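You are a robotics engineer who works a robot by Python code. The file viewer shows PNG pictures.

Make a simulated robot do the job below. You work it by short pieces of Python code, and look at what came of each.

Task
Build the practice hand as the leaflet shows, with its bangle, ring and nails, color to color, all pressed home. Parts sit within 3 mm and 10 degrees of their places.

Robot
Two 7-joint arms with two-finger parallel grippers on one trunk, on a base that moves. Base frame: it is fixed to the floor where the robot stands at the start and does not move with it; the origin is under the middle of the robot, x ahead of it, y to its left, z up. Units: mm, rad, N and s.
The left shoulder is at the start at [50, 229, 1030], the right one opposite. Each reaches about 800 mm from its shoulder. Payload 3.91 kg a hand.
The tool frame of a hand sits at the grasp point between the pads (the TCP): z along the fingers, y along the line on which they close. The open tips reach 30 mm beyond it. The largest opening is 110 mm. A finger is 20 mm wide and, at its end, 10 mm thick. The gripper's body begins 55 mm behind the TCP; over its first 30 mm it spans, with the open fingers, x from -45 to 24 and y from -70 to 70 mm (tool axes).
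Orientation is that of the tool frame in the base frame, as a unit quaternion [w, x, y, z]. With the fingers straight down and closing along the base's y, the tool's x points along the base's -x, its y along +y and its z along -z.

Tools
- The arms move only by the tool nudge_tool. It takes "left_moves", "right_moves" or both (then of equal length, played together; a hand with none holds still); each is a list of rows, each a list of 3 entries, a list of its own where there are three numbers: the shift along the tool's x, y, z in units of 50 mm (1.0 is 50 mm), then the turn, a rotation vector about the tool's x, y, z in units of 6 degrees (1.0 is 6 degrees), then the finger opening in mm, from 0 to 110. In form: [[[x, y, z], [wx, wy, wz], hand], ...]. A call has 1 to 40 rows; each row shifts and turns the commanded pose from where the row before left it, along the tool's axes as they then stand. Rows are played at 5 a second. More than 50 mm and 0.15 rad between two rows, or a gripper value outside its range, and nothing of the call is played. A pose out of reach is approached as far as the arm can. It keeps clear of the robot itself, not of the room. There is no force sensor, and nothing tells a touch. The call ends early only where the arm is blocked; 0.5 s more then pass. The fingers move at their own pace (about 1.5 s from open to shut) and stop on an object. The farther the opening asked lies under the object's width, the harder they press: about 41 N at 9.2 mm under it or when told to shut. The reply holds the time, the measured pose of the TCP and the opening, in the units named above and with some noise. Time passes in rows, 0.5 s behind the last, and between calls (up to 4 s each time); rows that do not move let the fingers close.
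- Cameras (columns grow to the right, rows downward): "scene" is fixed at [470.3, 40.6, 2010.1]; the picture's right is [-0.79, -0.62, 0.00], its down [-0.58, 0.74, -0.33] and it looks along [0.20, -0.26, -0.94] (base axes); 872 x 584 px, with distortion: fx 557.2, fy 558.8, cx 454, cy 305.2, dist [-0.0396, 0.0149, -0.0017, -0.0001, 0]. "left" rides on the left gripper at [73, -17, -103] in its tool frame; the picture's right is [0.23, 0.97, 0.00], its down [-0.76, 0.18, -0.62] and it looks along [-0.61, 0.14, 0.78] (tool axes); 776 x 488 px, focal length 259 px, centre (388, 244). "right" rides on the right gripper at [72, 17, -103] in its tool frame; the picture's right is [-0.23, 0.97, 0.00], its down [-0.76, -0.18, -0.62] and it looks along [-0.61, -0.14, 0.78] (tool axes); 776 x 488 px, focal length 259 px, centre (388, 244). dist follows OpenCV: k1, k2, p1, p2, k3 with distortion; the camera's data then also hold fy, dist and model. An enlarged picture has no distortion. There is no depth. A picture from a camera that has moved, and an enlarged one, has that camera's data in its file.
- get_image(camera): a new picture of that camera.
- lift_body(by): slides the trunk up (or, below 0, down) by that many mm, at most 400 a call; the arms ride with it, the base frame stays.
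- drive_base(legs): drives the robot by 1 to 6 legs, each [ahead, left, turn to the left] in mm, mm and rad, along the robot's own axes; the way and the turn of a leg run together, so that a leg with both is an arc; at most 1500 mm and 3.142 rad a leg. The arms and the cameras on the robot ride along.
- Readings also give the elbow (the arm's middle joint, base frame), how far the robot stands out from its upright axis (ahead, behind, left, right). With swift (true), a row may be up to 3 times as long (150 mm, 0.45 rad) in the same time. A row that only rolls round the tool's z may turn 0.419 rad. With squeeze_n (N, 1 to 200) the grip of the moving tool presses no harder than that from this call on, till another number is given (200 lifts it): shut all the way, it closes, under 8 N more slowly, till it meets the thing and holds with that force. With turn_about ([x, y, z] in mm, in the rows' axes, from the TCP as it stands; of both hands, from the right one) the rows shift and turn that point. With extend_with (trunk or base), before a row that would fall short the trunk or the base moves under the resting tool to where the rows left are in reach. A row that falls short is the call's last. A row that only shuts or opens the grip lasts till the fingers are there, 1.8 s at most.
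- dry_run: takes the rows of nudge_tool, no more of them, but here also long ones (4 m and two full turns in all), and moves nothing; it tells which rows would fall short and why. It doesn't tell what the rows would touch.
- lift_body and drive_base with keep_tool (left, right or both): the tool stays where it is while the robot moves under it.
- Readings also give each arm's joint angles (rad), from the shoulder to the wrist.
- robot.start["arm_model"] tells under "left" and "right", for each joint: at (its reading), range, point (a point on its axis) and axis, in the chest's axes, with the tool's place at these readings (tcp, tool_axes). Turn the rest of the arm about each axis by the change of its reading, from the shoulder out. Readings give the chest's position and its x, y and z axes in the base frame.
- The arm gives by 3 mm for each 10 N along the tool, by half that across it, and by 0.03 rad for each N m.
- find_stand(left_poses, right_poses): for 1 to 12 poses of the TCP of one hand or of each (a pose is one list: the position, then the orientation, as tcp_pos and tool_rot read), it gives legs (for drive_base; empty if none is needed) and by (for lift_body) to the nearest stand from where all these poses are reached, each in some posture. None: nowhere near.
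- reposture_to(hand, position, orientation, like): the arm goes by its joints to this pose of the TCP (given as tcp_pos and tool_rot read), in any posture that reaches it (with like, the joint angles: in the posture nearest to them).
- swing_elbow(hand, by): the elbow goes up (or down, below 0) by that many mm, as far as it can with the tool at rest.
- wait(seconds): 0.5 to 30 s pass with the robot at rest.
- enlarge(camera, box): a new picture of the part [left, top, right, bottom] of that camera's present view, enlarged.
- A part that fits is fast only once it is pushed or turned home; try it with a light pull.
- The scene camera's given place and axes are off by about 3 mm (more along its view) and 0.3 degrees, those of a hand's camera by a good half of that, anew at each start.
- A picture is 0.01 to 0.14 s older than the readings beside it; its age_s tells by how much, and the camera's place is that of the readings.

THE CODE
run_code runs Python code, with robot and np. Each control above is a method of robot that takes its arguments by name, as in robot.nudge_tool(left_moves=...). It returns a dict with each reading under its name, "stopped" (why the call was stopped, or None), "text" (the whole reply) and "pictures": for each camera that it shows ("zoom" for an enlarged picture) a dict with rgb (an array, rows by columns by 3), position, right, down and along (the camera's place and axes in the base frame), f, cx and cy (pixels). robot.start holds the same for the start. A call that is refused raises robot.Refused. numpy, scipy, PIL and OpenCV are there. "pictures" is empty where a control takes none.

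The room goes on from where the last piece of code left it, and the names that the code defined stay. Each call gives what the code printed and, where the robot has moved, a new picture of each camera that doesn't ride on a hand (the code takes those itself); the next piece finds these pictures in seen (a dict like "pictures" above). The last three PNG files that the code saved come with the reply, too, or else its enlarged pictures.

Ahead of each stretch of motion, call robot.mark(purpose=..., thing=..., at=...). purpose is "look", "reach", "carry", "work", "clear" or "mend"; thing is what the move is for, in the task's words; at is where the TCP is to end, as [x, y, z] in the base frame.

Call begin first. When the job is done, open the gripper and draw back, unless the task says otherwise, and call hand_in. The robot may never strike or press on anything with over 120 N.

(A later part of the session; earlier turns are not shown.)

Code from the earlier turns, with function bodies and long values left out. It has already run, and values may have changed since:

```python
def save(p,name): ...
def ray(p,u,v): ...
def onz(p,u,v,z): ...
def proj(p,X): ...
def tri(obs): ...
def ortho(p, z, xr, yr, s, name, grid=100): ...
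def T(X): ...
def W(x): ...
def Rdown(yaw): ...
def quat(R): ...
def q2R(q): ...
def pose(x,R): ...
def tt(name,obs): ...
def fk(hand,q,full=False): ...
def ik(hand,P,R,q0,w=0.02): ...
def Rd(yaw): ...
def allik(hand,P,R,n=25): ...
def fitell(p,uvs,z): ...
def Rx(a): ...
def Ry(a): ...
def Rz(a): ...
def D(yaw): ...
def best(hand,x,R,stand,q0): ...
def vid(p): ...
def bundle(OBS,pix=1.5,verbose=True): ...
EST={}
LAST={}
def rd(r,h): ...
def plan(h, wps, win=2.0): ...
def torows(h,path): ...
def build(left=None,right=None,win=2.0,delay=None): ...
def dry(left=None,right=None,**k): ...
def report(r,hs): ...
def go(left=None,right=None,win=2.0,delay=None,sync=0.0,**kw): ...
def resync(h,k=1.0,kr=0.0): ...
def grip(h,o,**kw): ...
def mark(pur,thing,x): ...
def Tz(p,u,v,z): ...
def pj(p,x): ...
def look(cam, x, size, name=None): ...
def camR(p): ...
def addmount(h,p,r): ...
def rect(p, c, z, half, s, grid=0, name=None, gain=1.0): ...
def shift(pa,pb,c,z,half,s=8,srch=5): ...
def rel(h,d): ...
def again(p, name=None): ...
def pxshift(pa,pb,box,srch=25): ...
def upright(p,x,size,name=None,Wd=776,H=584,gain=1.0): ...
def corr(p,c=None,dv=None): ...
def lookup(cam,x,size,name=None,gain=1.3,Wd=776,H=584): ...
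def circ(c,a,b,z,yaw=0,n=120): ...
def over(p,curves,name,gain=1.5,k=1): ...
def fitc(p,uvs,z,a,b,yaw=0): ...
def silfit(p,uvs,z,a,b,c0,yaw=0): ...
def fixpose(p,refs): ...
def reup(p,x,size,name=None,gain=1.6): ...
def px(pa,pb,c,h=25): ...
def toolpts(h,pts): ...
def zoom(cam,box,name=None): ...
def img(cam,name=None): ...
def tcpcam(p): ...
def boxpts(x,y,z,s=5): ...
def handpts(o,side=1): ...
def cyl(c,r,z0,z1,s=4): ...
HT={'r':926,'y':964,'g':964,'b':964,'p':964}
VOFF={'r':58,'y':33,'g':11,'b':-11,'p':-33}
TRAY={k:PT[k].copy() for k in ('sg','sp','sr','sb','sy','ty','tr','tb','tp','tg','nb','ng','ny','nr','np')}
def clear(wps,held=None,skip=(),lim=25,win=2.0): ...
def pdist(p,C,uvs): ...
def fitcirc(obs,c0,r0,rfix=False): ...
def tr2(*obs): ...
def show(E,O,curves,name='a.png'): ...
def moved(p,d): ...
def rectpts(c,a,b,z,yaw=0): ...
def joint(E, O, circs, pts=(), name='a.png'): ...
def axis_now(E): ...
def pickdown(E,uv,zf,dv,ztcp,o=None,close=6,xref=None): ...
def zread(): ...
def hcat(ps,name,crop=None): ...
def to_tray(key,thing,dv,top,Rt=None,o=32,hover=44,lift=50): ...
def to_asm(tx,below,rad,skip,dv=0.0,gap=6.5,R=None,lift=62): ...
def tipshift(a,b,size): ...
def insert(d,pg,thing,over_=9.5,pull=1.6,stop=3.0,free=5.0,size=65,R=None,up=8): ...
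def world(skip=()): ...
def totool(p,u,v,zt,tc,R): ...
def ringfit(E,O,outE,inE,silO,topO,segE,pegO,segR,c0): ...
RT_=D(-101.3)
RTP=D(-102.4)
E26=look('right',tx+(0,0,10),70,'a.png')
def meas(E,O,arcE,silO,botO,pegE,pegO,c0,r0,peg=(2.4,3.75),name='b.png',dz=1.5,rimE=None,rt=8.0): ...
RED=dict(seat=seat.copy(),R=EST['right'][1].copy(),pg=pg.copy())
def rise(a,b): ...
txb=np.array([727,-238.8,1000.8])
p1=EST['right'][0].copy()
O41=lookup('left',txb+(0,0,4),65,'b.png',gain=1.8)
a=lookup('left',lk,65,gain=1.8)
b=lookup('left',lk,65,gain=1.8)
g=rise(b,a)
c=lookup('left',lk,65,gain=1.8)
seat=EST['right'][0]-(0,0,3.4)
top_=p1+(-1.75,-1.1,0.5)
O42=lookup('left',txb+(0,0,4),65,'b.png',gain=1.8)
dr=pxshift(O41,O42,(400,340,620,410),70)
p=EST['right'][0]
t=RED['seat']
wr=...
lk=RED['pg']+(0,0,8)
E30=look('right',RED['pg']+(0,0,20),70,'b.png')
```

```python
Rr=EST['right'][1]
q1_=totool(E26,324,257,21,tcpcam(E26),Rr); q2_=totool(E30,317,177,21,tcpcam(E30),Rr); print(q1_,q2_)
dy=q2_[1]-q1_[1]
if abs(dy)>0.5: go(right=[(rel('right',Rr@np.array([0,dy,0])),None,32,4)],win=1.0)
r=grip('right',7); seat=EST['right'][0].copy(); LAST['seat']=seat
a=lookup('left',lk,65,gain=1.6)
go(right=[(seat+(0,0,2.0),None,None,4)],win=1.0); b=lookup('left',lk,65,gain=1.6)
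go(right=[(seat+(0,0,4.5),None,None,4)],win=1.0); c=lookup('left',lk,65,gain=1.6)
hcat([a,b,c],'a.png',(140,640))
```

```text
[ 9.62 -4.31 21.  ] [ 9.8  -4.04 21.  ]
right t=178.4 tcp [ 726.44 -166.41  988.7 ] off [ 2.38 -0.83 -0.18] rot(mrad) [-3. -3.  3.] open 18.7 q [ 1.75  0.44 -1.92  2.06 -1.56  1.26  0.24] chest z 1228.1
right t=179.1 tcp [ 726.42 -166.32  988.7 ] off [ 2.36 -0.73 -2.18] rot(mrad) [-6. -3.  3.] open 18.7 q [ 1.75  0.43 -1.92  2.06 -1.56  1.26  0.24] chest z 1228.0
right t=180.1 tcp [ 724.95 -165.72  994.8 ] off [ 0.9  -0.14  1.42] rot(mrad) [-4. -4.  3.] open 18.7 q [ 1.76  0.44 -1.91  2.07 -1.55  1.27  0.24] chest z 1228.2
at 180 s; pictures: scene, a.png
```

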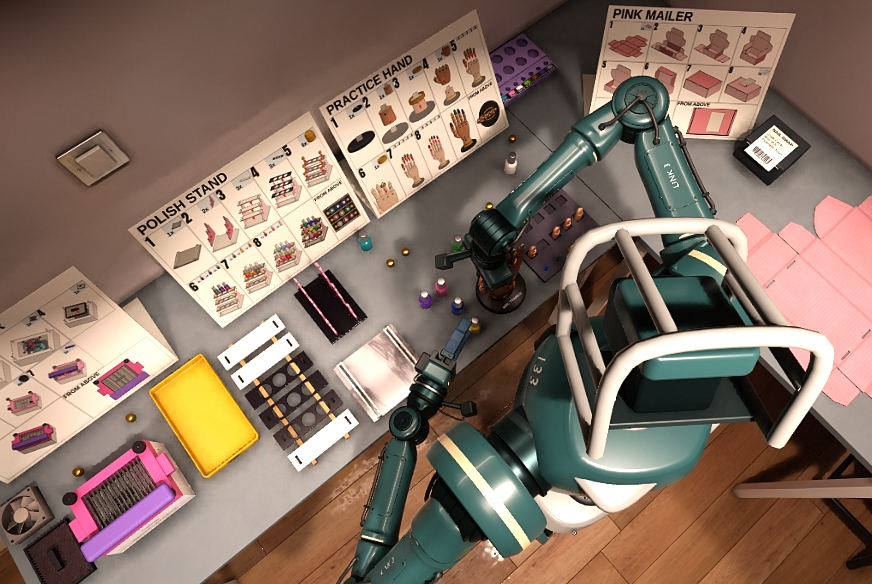

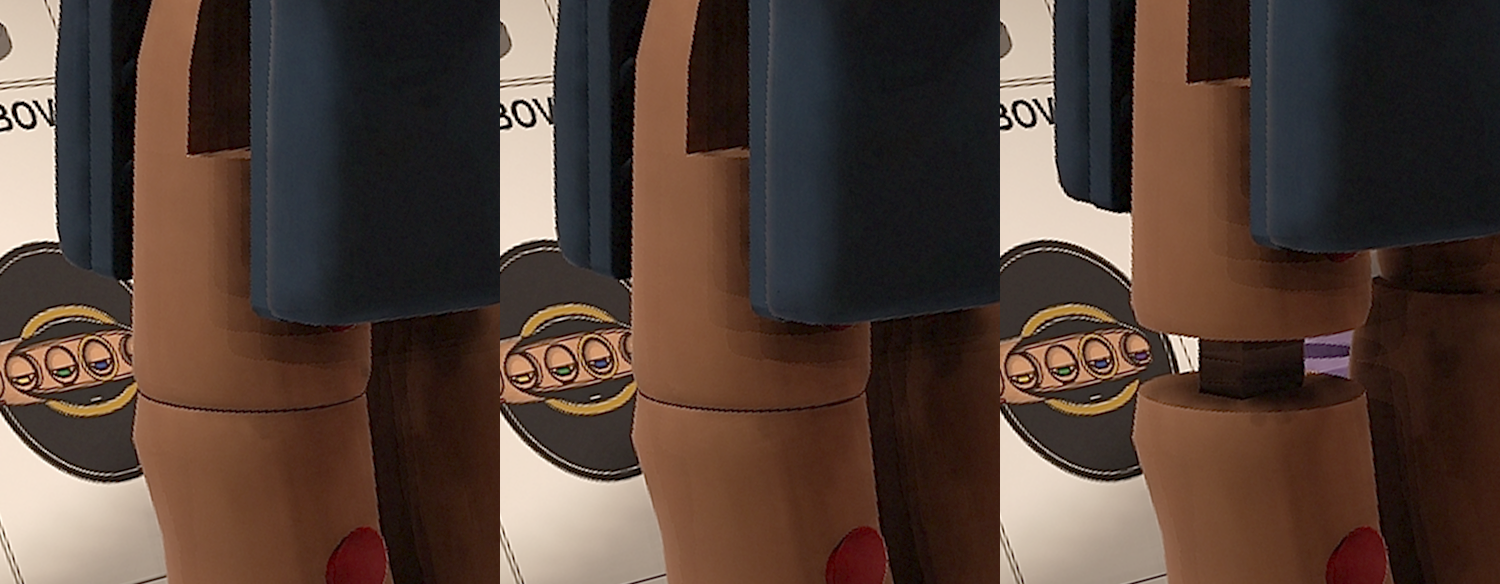

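```python
go(right=[(seat+(0,0,4.5),None,None,4,2.0),(seat+(0,0,7.5),None,None,3)],win=1.0,squeeze_n=2.0); d1=lookup('left',lk,65,gain=1.6)
hcat([c,d1],'a.png',(140,640))
```

```text
right t=181.4 tcp [ 726.1  -164.44  997.4 ] off [2.05 1.14 1.02] rot(mrad) [-1. -1. -0.] open 19.2 q [ 1.76  0.44 -1.91  2.07 -1.53  1.27  0.23] chest z 1228.1
at 181 s; pictures: scene, a.png
```

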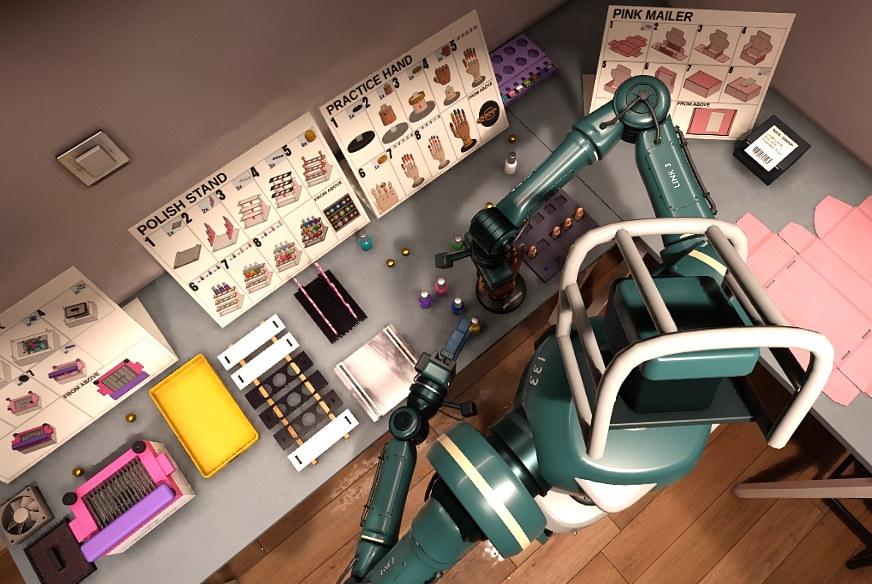

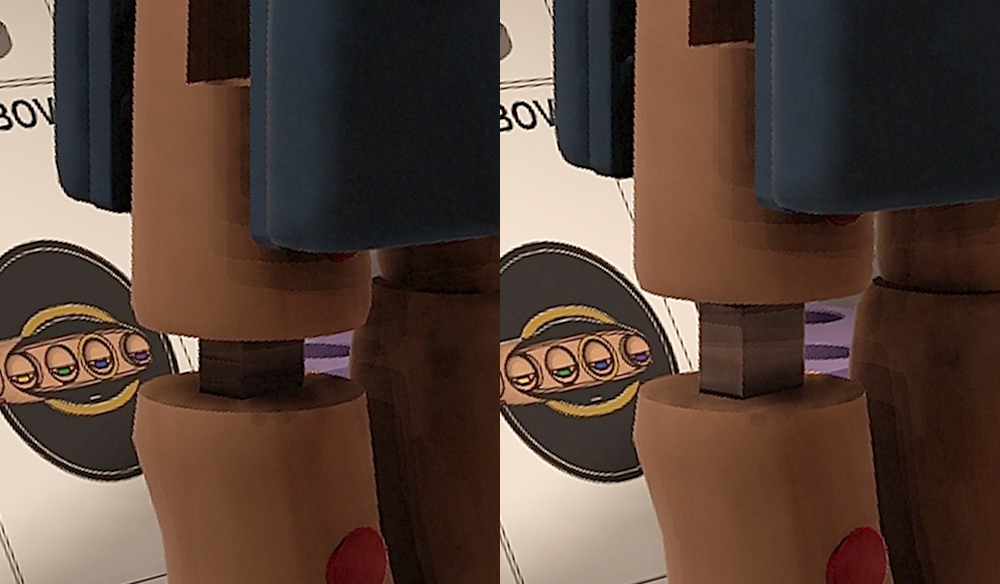

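```python
def presspull(seat,lk,thing,over_=7.5,size=65,a=None,sq=2.0,lift=4.5):
    mark('work',thing+' pressed home',seat)
    go(right=[(seat-(0,0,over_),None,None,4),(seat-(0,0,over_),None,None,4,0.8),(seat-(0,0,2.5),None,None,5)],win=1.0); b=lookup('left',lk,size,gain=1.6)
    mark('work','light pull on the '+thing,seat+(0,0,lift))
    go(right=[(seat-(0,0,2.5),None,None,4,2.0),(seat+(0,0,lift),None,None,3.5)],win=1.0,squeeze_n=sq); c=lookup('left',lk,size,gain=1.6)
    hcat(([a] if a else [])+[b,c],'a.png',(140,640)); LAST.update(pics=(a,b,c),seat=seat)
go(right=[(seat+(0,0,7.5),None,None,4,1.0),(seat+(0,0,11),None,None,4),(seat+(0,0,11),None,None,4,0.8),(seat+(0,0,2.5),None,None,5)],win=1.0,squeeze_n=200)
a=lookup('left',lk,65,gain=1.6); lag=zread()-seat[2]-2.5; print('lag',lag)
if lag<4: presspull(seat-(0,0,0.7),lk,'red fingertip',a=a)
else: save(a,'a.png')
```

```text
right t=182.8 tcp [ 725.33 -164.2   997.2 ] off [1.28 1.38 5.82] rot(mrad) [ 0. -8.  3.] open 18.7 q [ 1.76  0.43 -1.9   2.07 -1.54  1.27  0.24] chest z 1228.4
lag 5.971221579059716
at 183 s; pictures: scene, a.png
```

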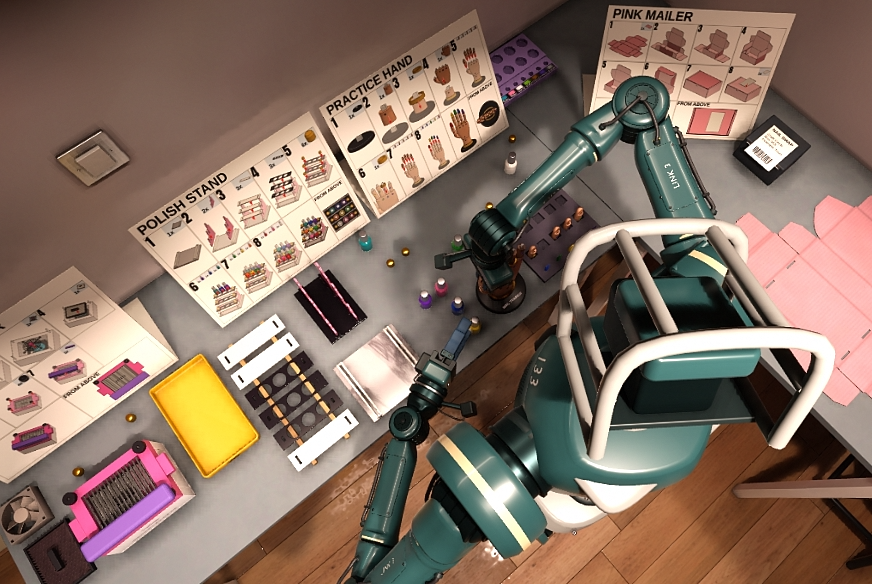

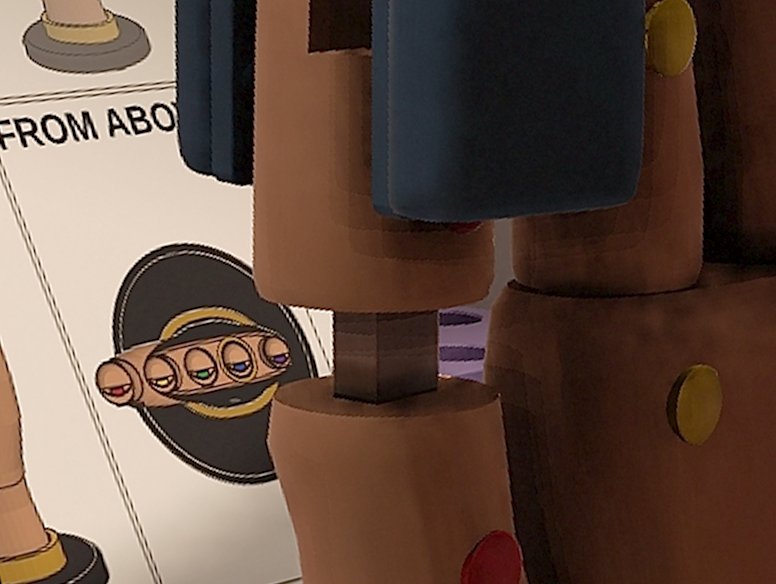

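```python
go(right=[(seat+(0,0,14),None,None,6)],win=1.0)
tx=RED['pg']+(0,0,9)
E31=look('right',tx+(0,0,10),70,'a.png'); O43=lookup('left',tx+(0,0,4),65,'b.png',gain=1.6)
```

```text
right t=183.9 tcp [ 724.11 -164.68 1005.1 ] off [0.05 0.91 2.22] rot(mrad) [-1.  1.  2.] open 18.7 q [ 1.77  0.44 -1.9   2.07 -1.53  1.27  0.23] chest z 1232.1
at 184 s; pictures: scene, a.png, b.png
```

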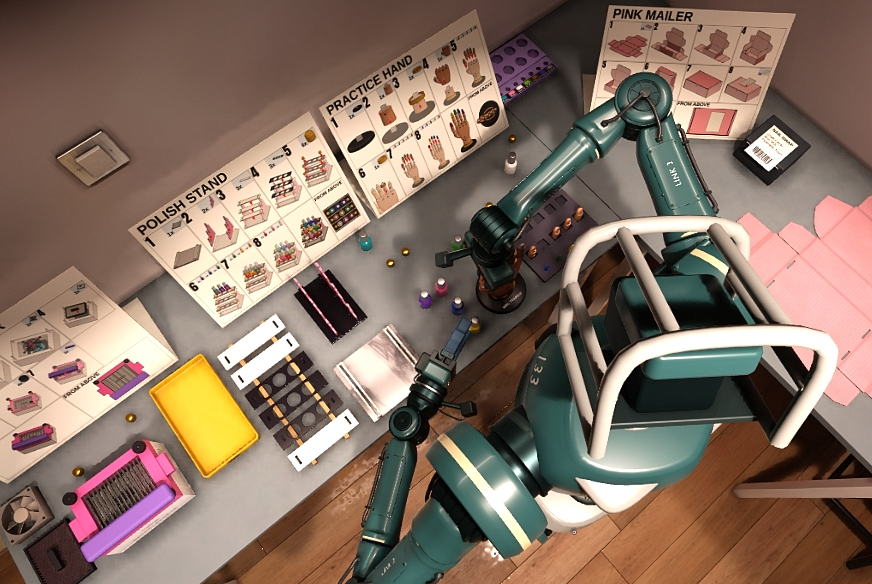

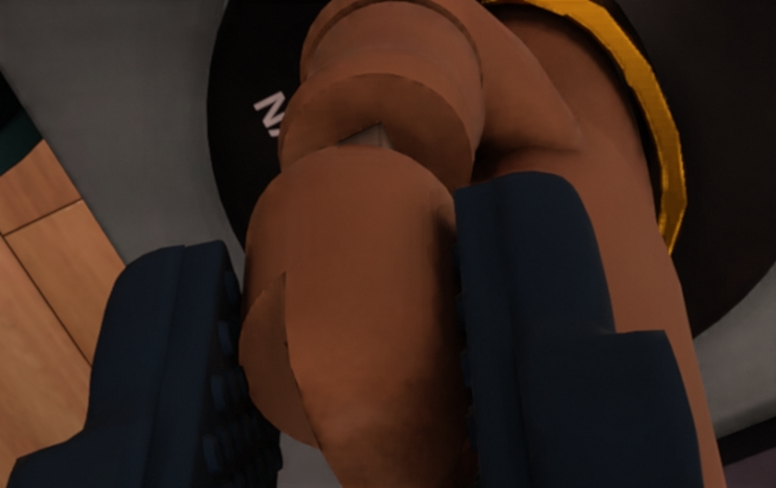

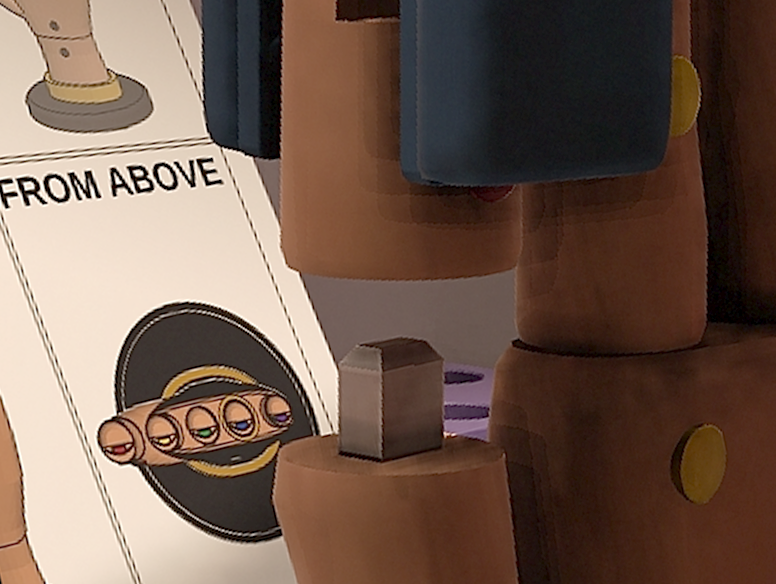

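```python
go(right=[(seat+(0,0,10.0),None,None,3)],win=1.0)
E31=look('right',tx+(0,0,10),70,'a.png'); O43=lookup('left',tx+(0,0,4),65,'b.png',gain=1.6)
```

```text
right t=184.7 tcp [ 725.38 -165.32 1000.4 ] off [1.32 0.27 1.52] rot(mrad) [-1.  1.  2.] open 18.7 q [ 1.76  0.44 -1.91  2.07 -1.54  1.26  0.23] chest z 1231.8
at 185 s; pictures: scene, a.png, b.png
```

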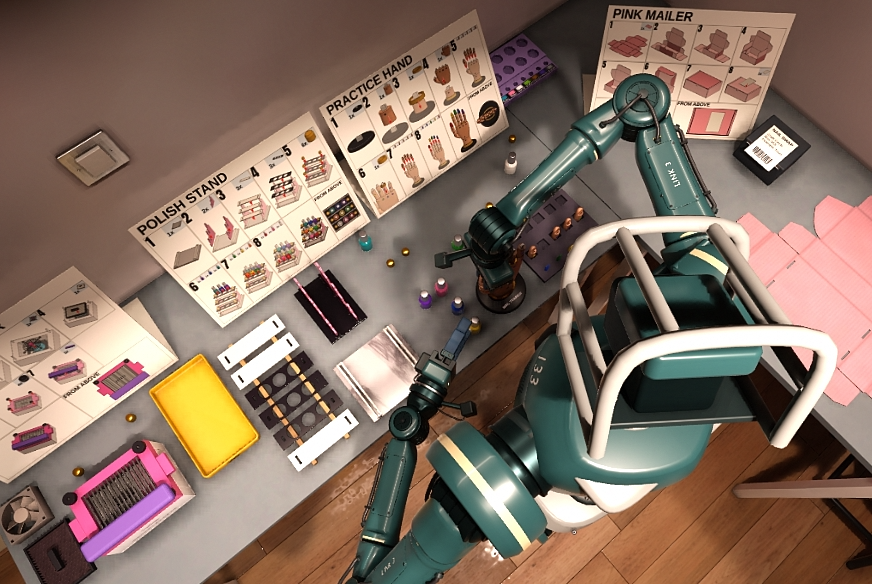

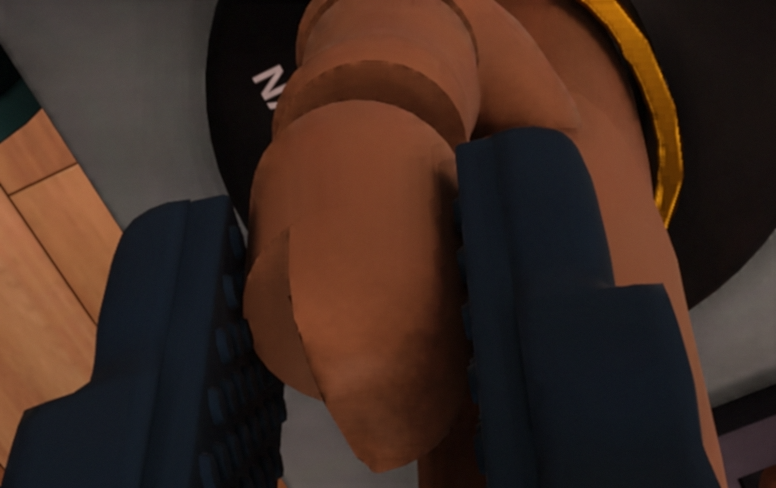

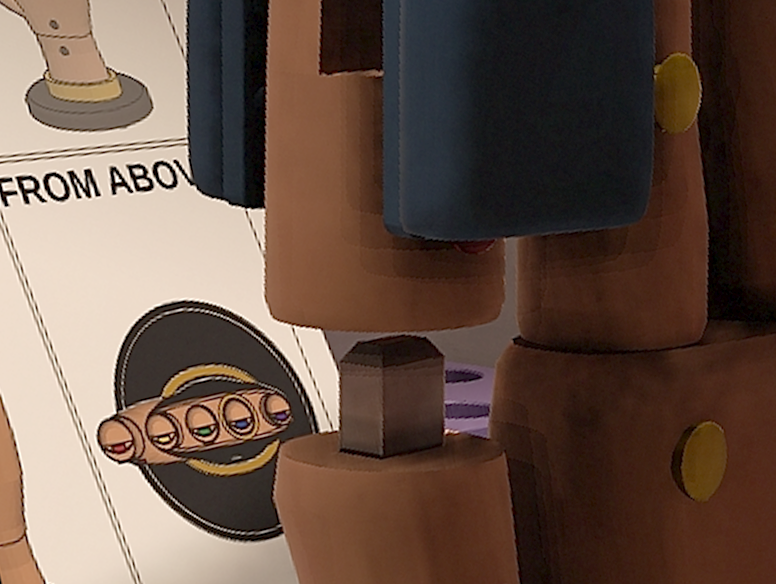

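```python
d,pg=meas(E31,O43,[(252,185),(272,141),(310,110),(360,99),(405,108),(445,139)],(264,506),332,[None,None],[(341,450),(383,458),(444,445)],tx-(0,0,9),10,rimE=[(285,105),(310,76),(345,62),(380,61),(420,75),(452,103),(466,135)],rt=9.47)
def insert(d,pg,thing,over_=7.5,stop=3.0,free=5.0,size=65,R=None,up=8,lagmax=3.2):
    p0=EST['right'][0].copy(); z0=zread(); seat=p0+d; lk=pg+(0,0,up); LAST.update(seat=seat,lk=lk)
    go(right=[(p0+(d[0],d[1],-min(3,free*0.5)),R,None,4,1.0),(seat+(0,0,stop),None,None,5)],win=1.0)
    a=lookup('left',lk,size,gain=1.6); lag=zread()-(z0+d[2]+stop); print('lag',round(lag,1))
    if lag>lagmax: save(a,'a.png'); return False
    presspull(seat,lk,thing,over_,size,a); return True
if np.abs(d[:2]).max()<2: insert(d,pg,'red fingertip',free=1.0)
```

```text
cam offset [ 0.02  0.05 -0.05] rms 0.3 part [ 724.41 -161.69  962.27   10.03] peg [ 724.84 -163.14  950.74   -0.29    9.48] move [  0.43  -1.45 -11.54]
right t=185.8 tcp [ 725.07 -166.72  990.6 ] off [0.58 0.32 0.26] rot(mrad) [ 3. -3.  3.] open 18.7 q [ 1.75  0.44 -1.92  2.07 -1.56  1.25  0.24] chest z 1231.8
lag -0.8
right t=187.2 tcp [ 727.17 -165.54  989.1 ] off [2.68 1.5  4.26] rot(mrad) [ 3. -6.  3.] open 18.7 q [ 1.74  0.44 -1.93  2.06 -1.57  1.25  0.24] chest z 1231.7
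right t=188.5 tcp [ 727.38 -167.43  990.4 ] off [ 2.89 -0.4  -1.44] rot(mrad) [-4. -1.  4.] open 19.3 q [ 1.74  0.44 -1.92  2.07 -1.57  1.26  0.24] chest z 1231.7
at 189 s; pictures: scene, b.png, a.png
```

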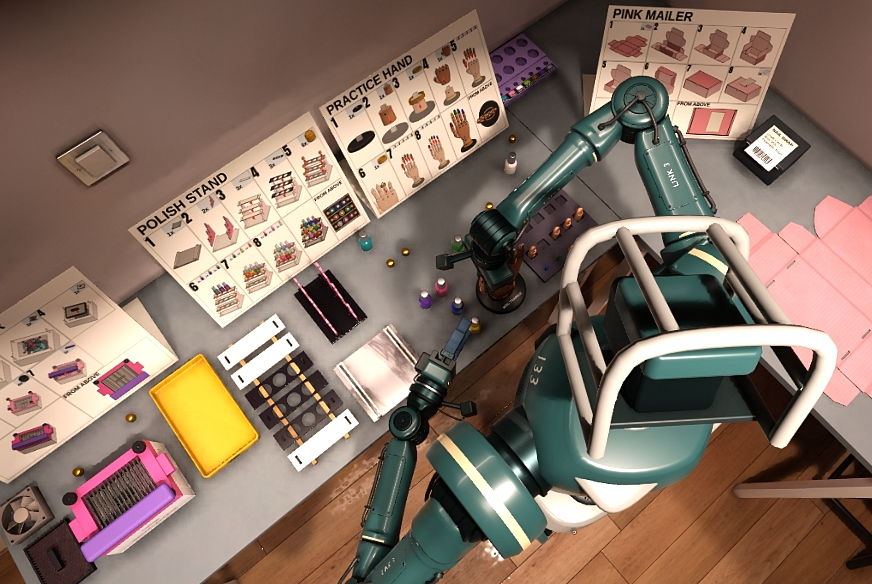

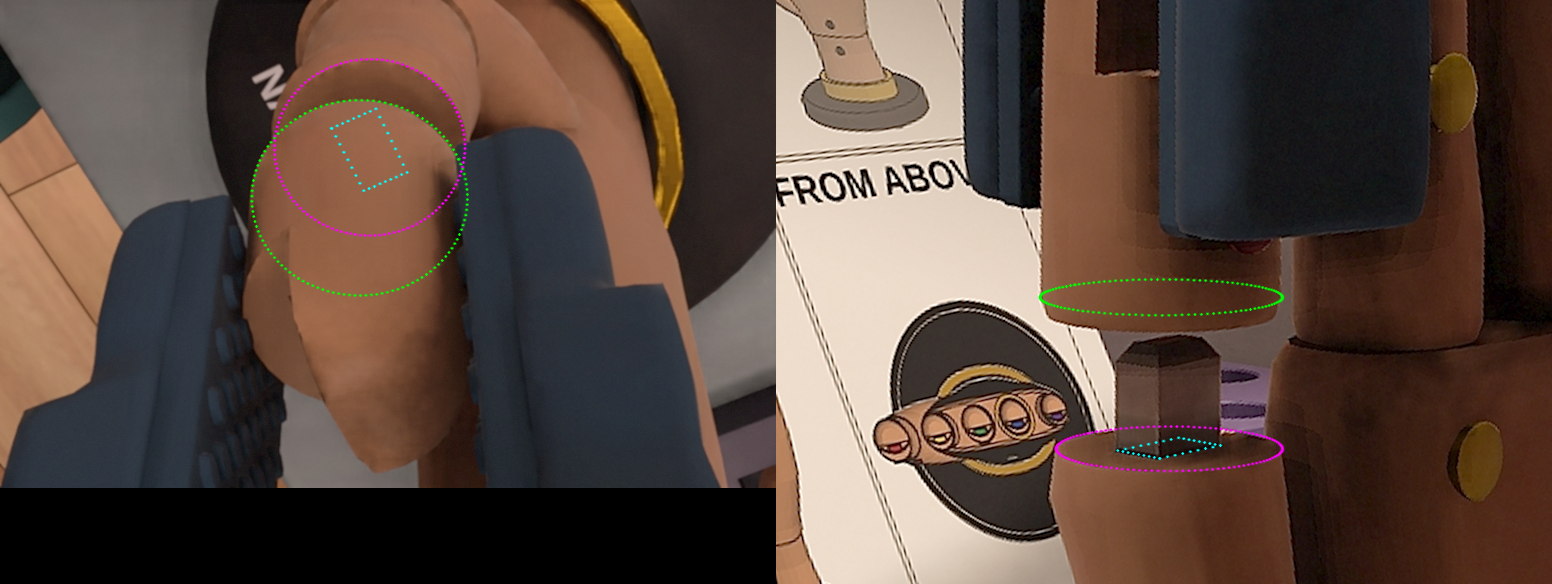

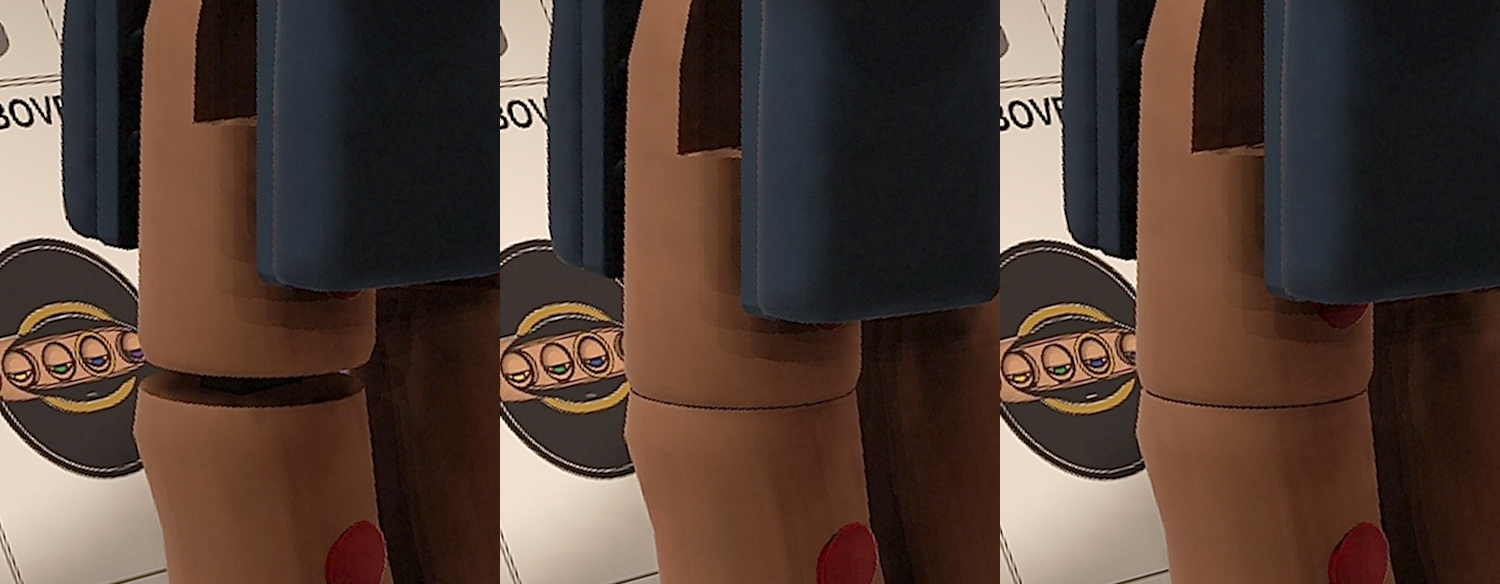

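```python
mark('clear','red fingertip',rel('right',(0,0,60)))
r=grip('right',31,squeeze_n=200)
ASM=np.array([725.6,-225.8])
x=TRAY['tp']; p=EST['right'][0]; t=np.array([x[0]-1.5,x[1],887.])
wr=[(p+(0,2,62),None,None,30),(np.array([745,-230,1066.]),None,31,40),(np.array([748,-370,1030.]),RT_,31,42),(t+(0,4,45),None,31,42),(t,None,31,22)]
clear(wr+[(t-(0,0,42),None,28,20)],None,skip=('tp',),lim=25)
mark('reach','purple fingertip',(x[0],x[1],845))
r=go(right=wr)
E32=look('right',x,110,'a.png'); O44=lookup('left',(727,-215,985),130,'b.png',gain=1.6); print(tcpcam(E32))
```

```text
right t=189.3 tcp [ 726.22 -167.28  994.3 ] off [ 1.73 -0.25  2.46] rot(mrad) [-4. -1.  4.] open 31.4 q [ 1.75  0.44 -1.92  2.07 -1.56  1.26  0.23] chest z 1231.8
17 rows; near: {('fingers', 'finger y'): (4.8, 0), ('fingers', 'finger r'): (5.7, 1), ('fingers', 'finger g'): (16.7, 4), ('fingers', 'finger b'): (16.5, 5), ('fingers', 'finger p'): (21.6, 6), ('fingers', 'tg'): (16.7, 15), ('fingers', 'nr'): (13.6, 16)}
right t=192.6 tcp [ 749.77 -454.6   886.2 ] off [ 1.29  1.56 -0.8 ] rot(mrad) [ 3. -3.  1.] open 31.4 q [ 1.62  1.22 -2.15  1.94 -1.76  1.06 -0.62] chest z 1229.6
[ 748.22 -456.79  886.1 ]
at 193 s; pictures: scene, a.png, b.png
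```

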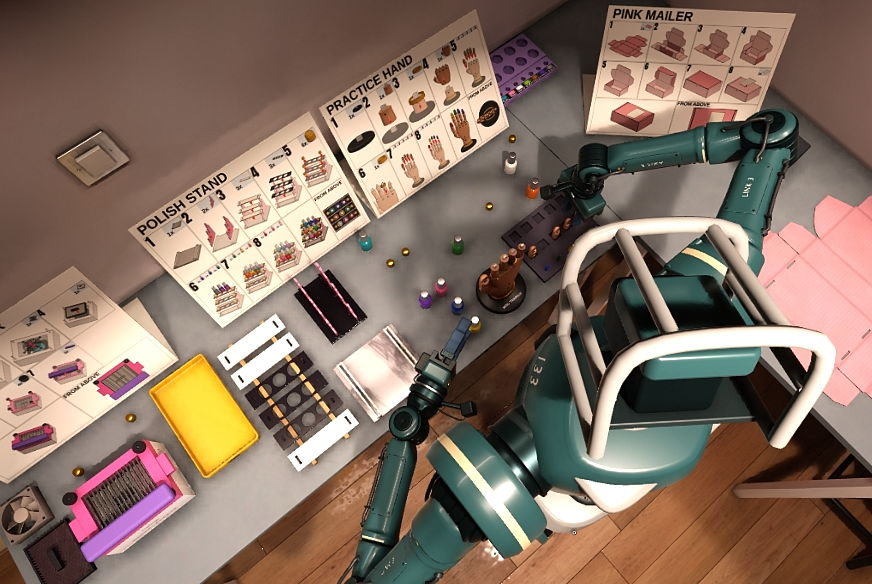

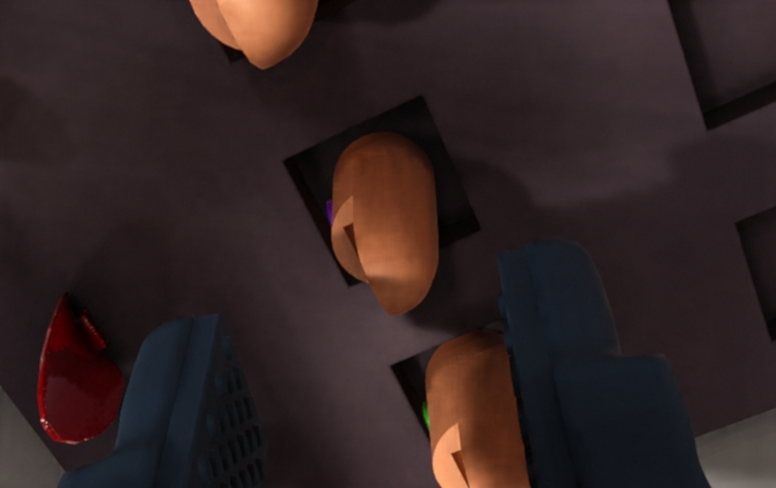

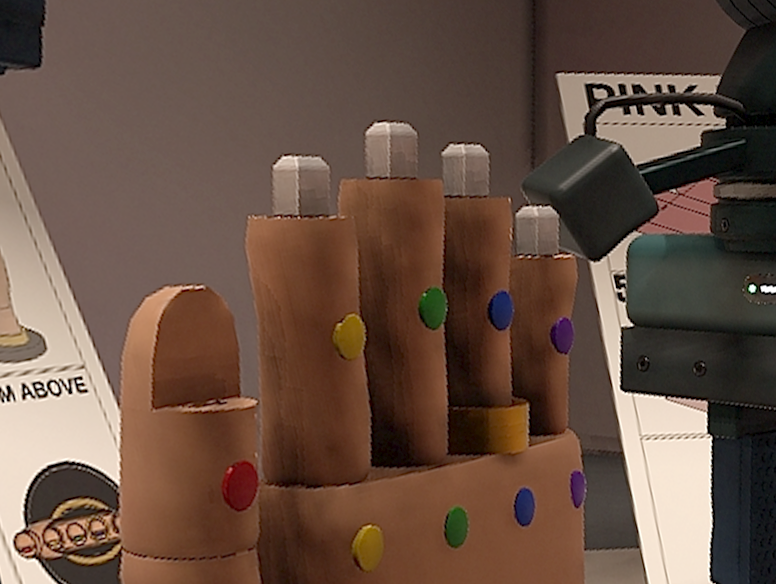

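```python
r=pickdown(E32,(382,195.5),810,-0.5,845.5,28,5,x); del TRAY['tp']
assert 12.5<r['right_opening']<16
tx=np.r_[ASM+(1.0,-37.2),999.3]; VOFF['p']=-37.2
p=EST['right'][0]; h=tx+(-0.8,-2.5,40.5+6)
wr=[(p+(0,0,50),None,None,25),(np.array([748,-385,1010.]),None,None,42),(h+(6,-30,18),RTP,None,40),(h+(0,-1,11),None,None,20),(h,None,None,8)]
clear(wr,(8,41),skip=('p',),lim=25)
mark('carry','purple fingertip onto the little finger',tx+(0,0,31))
r=go(right=wr)
E33=look('right',tx+(0,0,6),65,'a.png'); O45=lookup('left',tx+(0,0,6),65,'b.png',gain=1.6); print(tcpcam(E33))
```

```text
feature [ 749.78 -454.69  810.  ] shift [2.26 1.8 ]
right t=193.9 tcp [ 754.18 -452.8   846.9 ] off [4.2  3.85 1.4 ] rot(mrad) [ 3. -3.  1.] open 28.2 q [ 1.52  1.15 -2.16  1.86 -1.8   0.96 -0.59] chest z 1229.6
right t=194.6 tcp [ 754.1  -452.92  846.8 ] off [4.12 3.74 1.3 ] rot(mrad) [ 3. -3.  1.] open 13.9 q [ 1.52  1.15 -2.16  1.86 -1.8   0.96 -0.59] chest z 1229.6
13 rows; near: {('fingers', 'tg'): (15.8, 0), ('part', 'tg'): (20.9, 1), ('fingers', 'tb'): (17.5, 2), ('part', 'tb'): (18.6, 2), ('part', 'finger b'): (11.0, 12), ('fingers', 'finger b'): (9.7, 12)}
right t=197.5 tcp [ 725.37 -260.48 1047.7 ] off [-0.43  5.02  1.9 ] rot(mrad) [ 1. -1. -0.] open 13.9 q [ 1.88  0.8  -1.88  2.22 -1.45  1.38  0.01] chest z 1228.6
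[ 724.48 -262.14 1046.7 ]
at 198 s; pictures: scene, a.png, b.png
```

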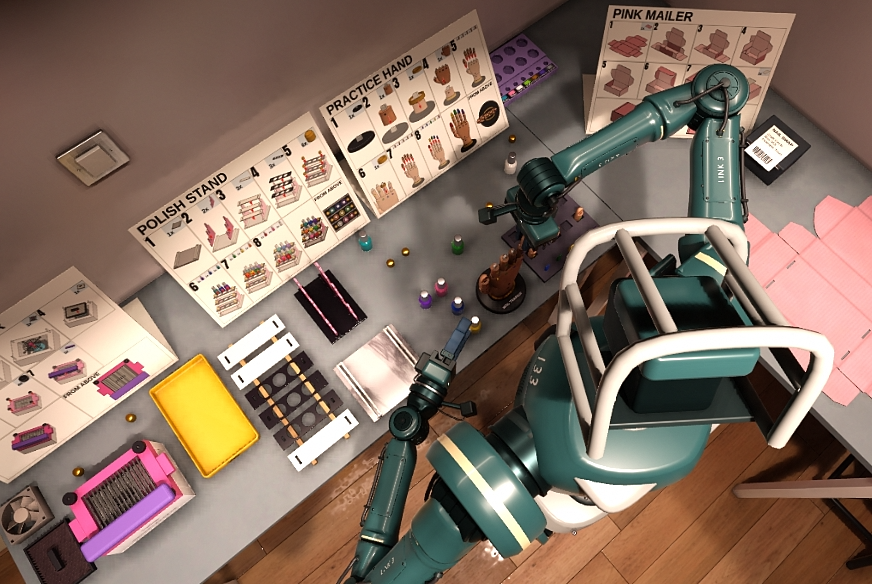

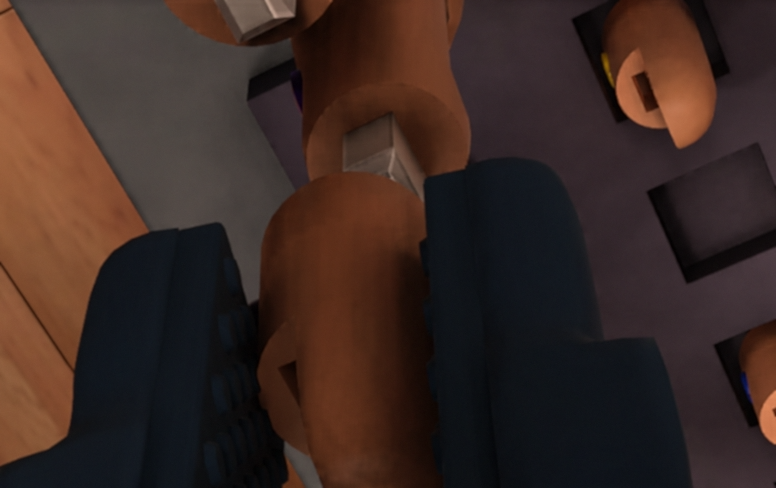

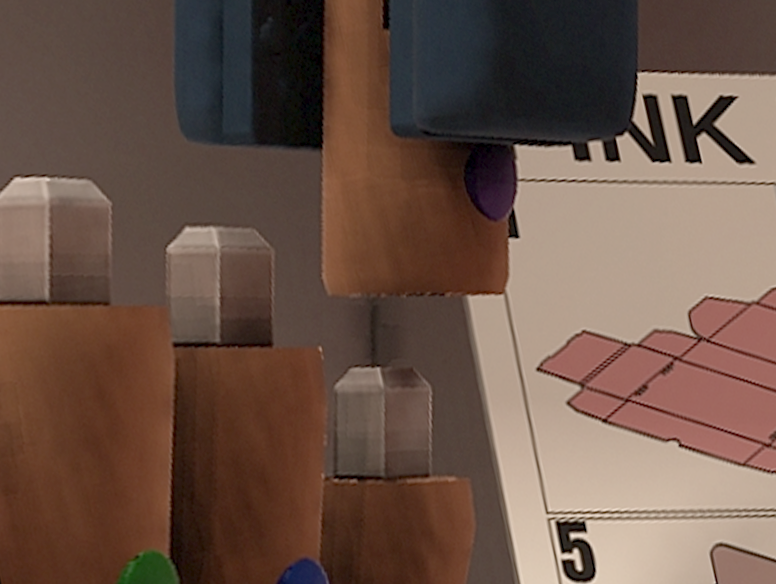

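```python
d,pg=meas(E33,O45,[(262,245),(277,210),(310,181),(355,172),(395,181),(422,200)],(321,509),296,[(344,135),(390,113)],[(334,476),(384,477),(431,476)],tx-(0,0,9.3),7.8,rimE=[(308,150),(325,108),(355,89),(390,83),(425,92),(455,120),(468,150)],rt=7.4)
```

```text
cam offset [-0.03  0.16  0.21] rms 0.42 part [ 723.58 -262.31 1005.      7.82] peg [ 726.77 -262.44  989.94    0.15    7.26] move [  3.19  -0.13 -15.06]
at 198 s; pictures: b.png
```

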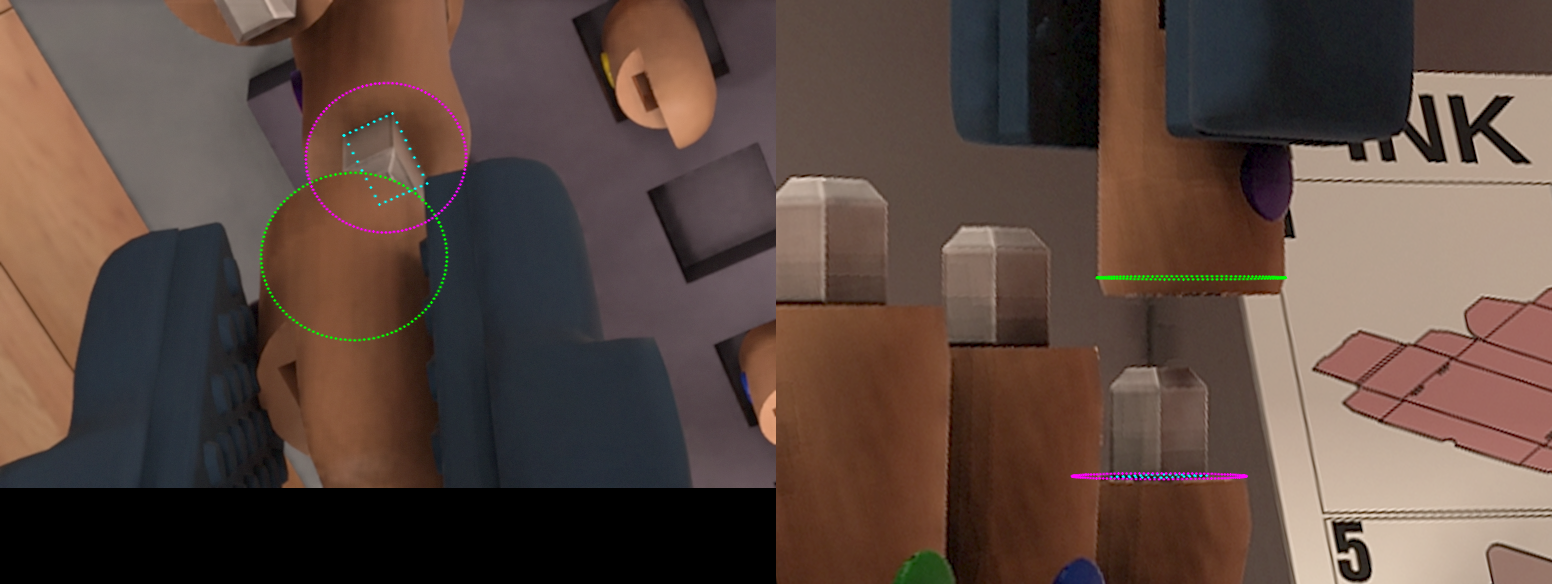

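```python
def insert2(d,pg,thing,O,cen,size,partbox,refbox,over_=7.5,stop=3.0,pegh=9.3,lagmax=3.2,up=8):
    p0=EST['right'][0].copy(); z0=zread(); free=-d[2]-pegh; dn=max(free-1.6,0.5); k=776/size
    go(right=[(p0+(d[0],d[1],-dn*0.6),None,None,4,1.0),(p0+(d[0],d[1],-dn),None,None,4,0.6)],win=1.0)
    O2_=lookup('left',cen,size,gain=1.6); rt=T(corr(O)['right'])
    sp,m1=pxshift(O,O2_,partbox,90); sr,m2=pxshift(O,O2_,refbox,30); s_=(sp-sr)/k
    err=d[:2]@rt[:2]-s_[0]; print('moved',s_,m1,m2,'lateral error',round(err,2),'drop',round(dn,2))
    c=np.zeros(3)
    if min(m1,m2)>0.75 and abs(s_[1]-dn)<1.5:
        c[2]=s_[1]-dn
        if 0.35<abs(err)<2: c[:2]=err*rt[:2]
    else: print('match doubtful')
    seat=p0+d+c; lk=pg+(0,0,up); LAST.update(seat=seat,lk=lk)
    wp=[(seat+(0,0,stop),None,None,5)]
    if np.any(c[:2]): wp=[(rel('right',(c[0],c[1],-0.4)),None,None,4,0.8)]+wp
    go(right=wp,win=1.0)
    a=lookup('left',lk,size,gain=1.6); lag=zread()-(z0+d[2]+stop); print('lag',round(lag,1))
    if lag>lagmax: save(a,'a.png'); return False
    presspull(seat,lk,thing,over_,size,a); return True
insert2(d,pg,'purple fingertip',O45,tx+(0,0,6),65,(400,100,640,230),(150,215,290,345))
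```

```text
right t=198.4 tcp [ 730.97 -262.61 1044.5 ] off [1.98 3.01 2.86] rot(mrad) [ 1.  1. -0.] open 13.9 q [ 1.87  0.8  -1.88  2.2  -1.45  1.37 -0.01] chest z 1228.6
moved [-3.98  3.6 ] 0.85 0.94 lateral error 1.32 drop 4.16
right t=199.5 tcp [ 730.2  -262.38 1033.5 ] off [2.34 3.93 0.33] rot(mrad) [ 4.  1. -2.] open 13.9 q [ 1.85  0.8  -1.9   2.2  -1.48  1.36  0.  ] chest z 1228.6
lag -1.4
right t=201.1 tcp [ 729.61 -263.43 1031.4 ] off [1.75 2.88 3.73] rot(mrad) [ 6. -3. -0.] open 13.9 q [ 1.85  0.8  -1.92  2.2  -1.5   1.34  0.  ] chest z 1231.7
right t=202.7 tcp [ 728.35 -262.37 1035.  ] off [0.49 3.93 0.33] rot(mrad) [ 1.  1. -2.] open 14.9 q [ 1.85  0.8  -1.91  2.2  -1.48  1.35  0.  ] chest z 1231.4
at 203 s; pictures: scene, a.png
```

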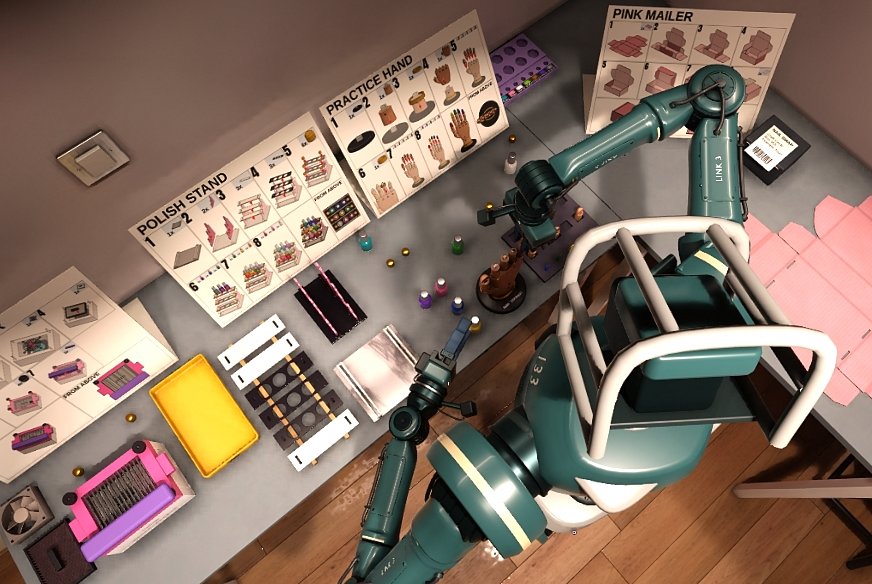

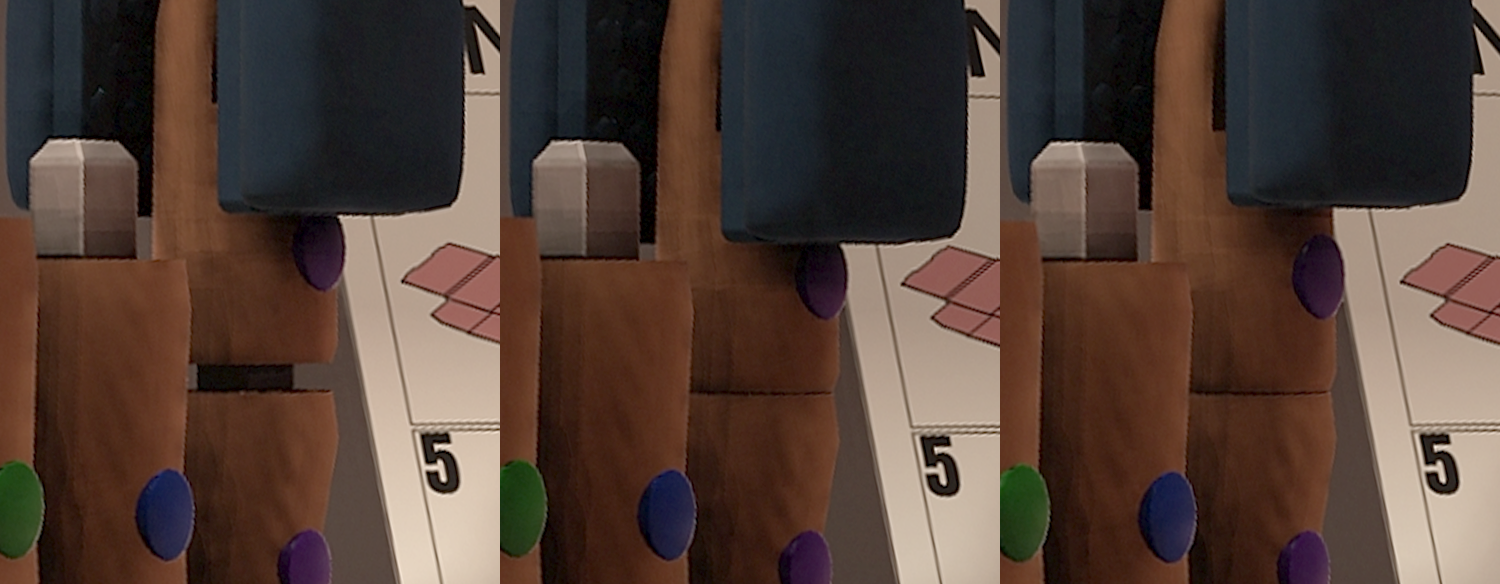

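```python
def next_tip(key,thing,prev,lift=45,via=None):
    mark('clear',prev,rel('right',(0,0,lift)))
    grip('right',28,squeeze_n=200)
    x=TRAY[key]; p=EST['right'][0]; t=np.array([x[0]-0.5,x[1]-0.5,886.5])
    wr=[(p+(0,0,lift),None,None,28),(np.array([748,-345,p[2]+lift-5]) if via is None else via,RT_,30,42),(t+(0,0,50),None,30,42),(t,None,30,22)]
    clear(wr+[(t-(0,0,42),None,28,20)],None,skip=(key,),lim=25)
    mark('reach',thing,(x[0],x[1],845))
    go(right=wr); return x
EST['right'][0]=rel('right',(1.0,2.5,0.5))
HT['p']=1028
x=next_tip('tb','blue fingertip','purple fingertip',lift=38)
E34=look('right',x,110,'a.png'); O46=lookup('left',(727,-215,995),130,'b.png',gain=1.6); print(tcpcam(E34))
```

```text
right t=203.5 tcp [ 729.7  -263.82 1036.5 ] off [ 0.84 -0.01  1.33] rot(mrad) [ 1.  1. -2.] open 27.7 q [ 1.86  0.8  -1.91  2.2  -1.48  1.35  0.  ] chest z 1231.4
14 rows; near: {('fingers', 'finger p'): (0.3, 1), ('fingers', 'ny'): (14.5, 13)}
right t=206.2 tcp [ 750.92 -419.62  890.1 ] off [ 2.11 -1.47  3.6 ] rot(mrad) [ 3. -3.  2.] open 29.6 q [ 1.57  1.14 -2.11  1.98 -1.8   1.08 -0.49] chest z 1233.0
[ 748.75 -418.06  888.9 ]
at 206 s; pictures: scene, a.png, b.png
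```

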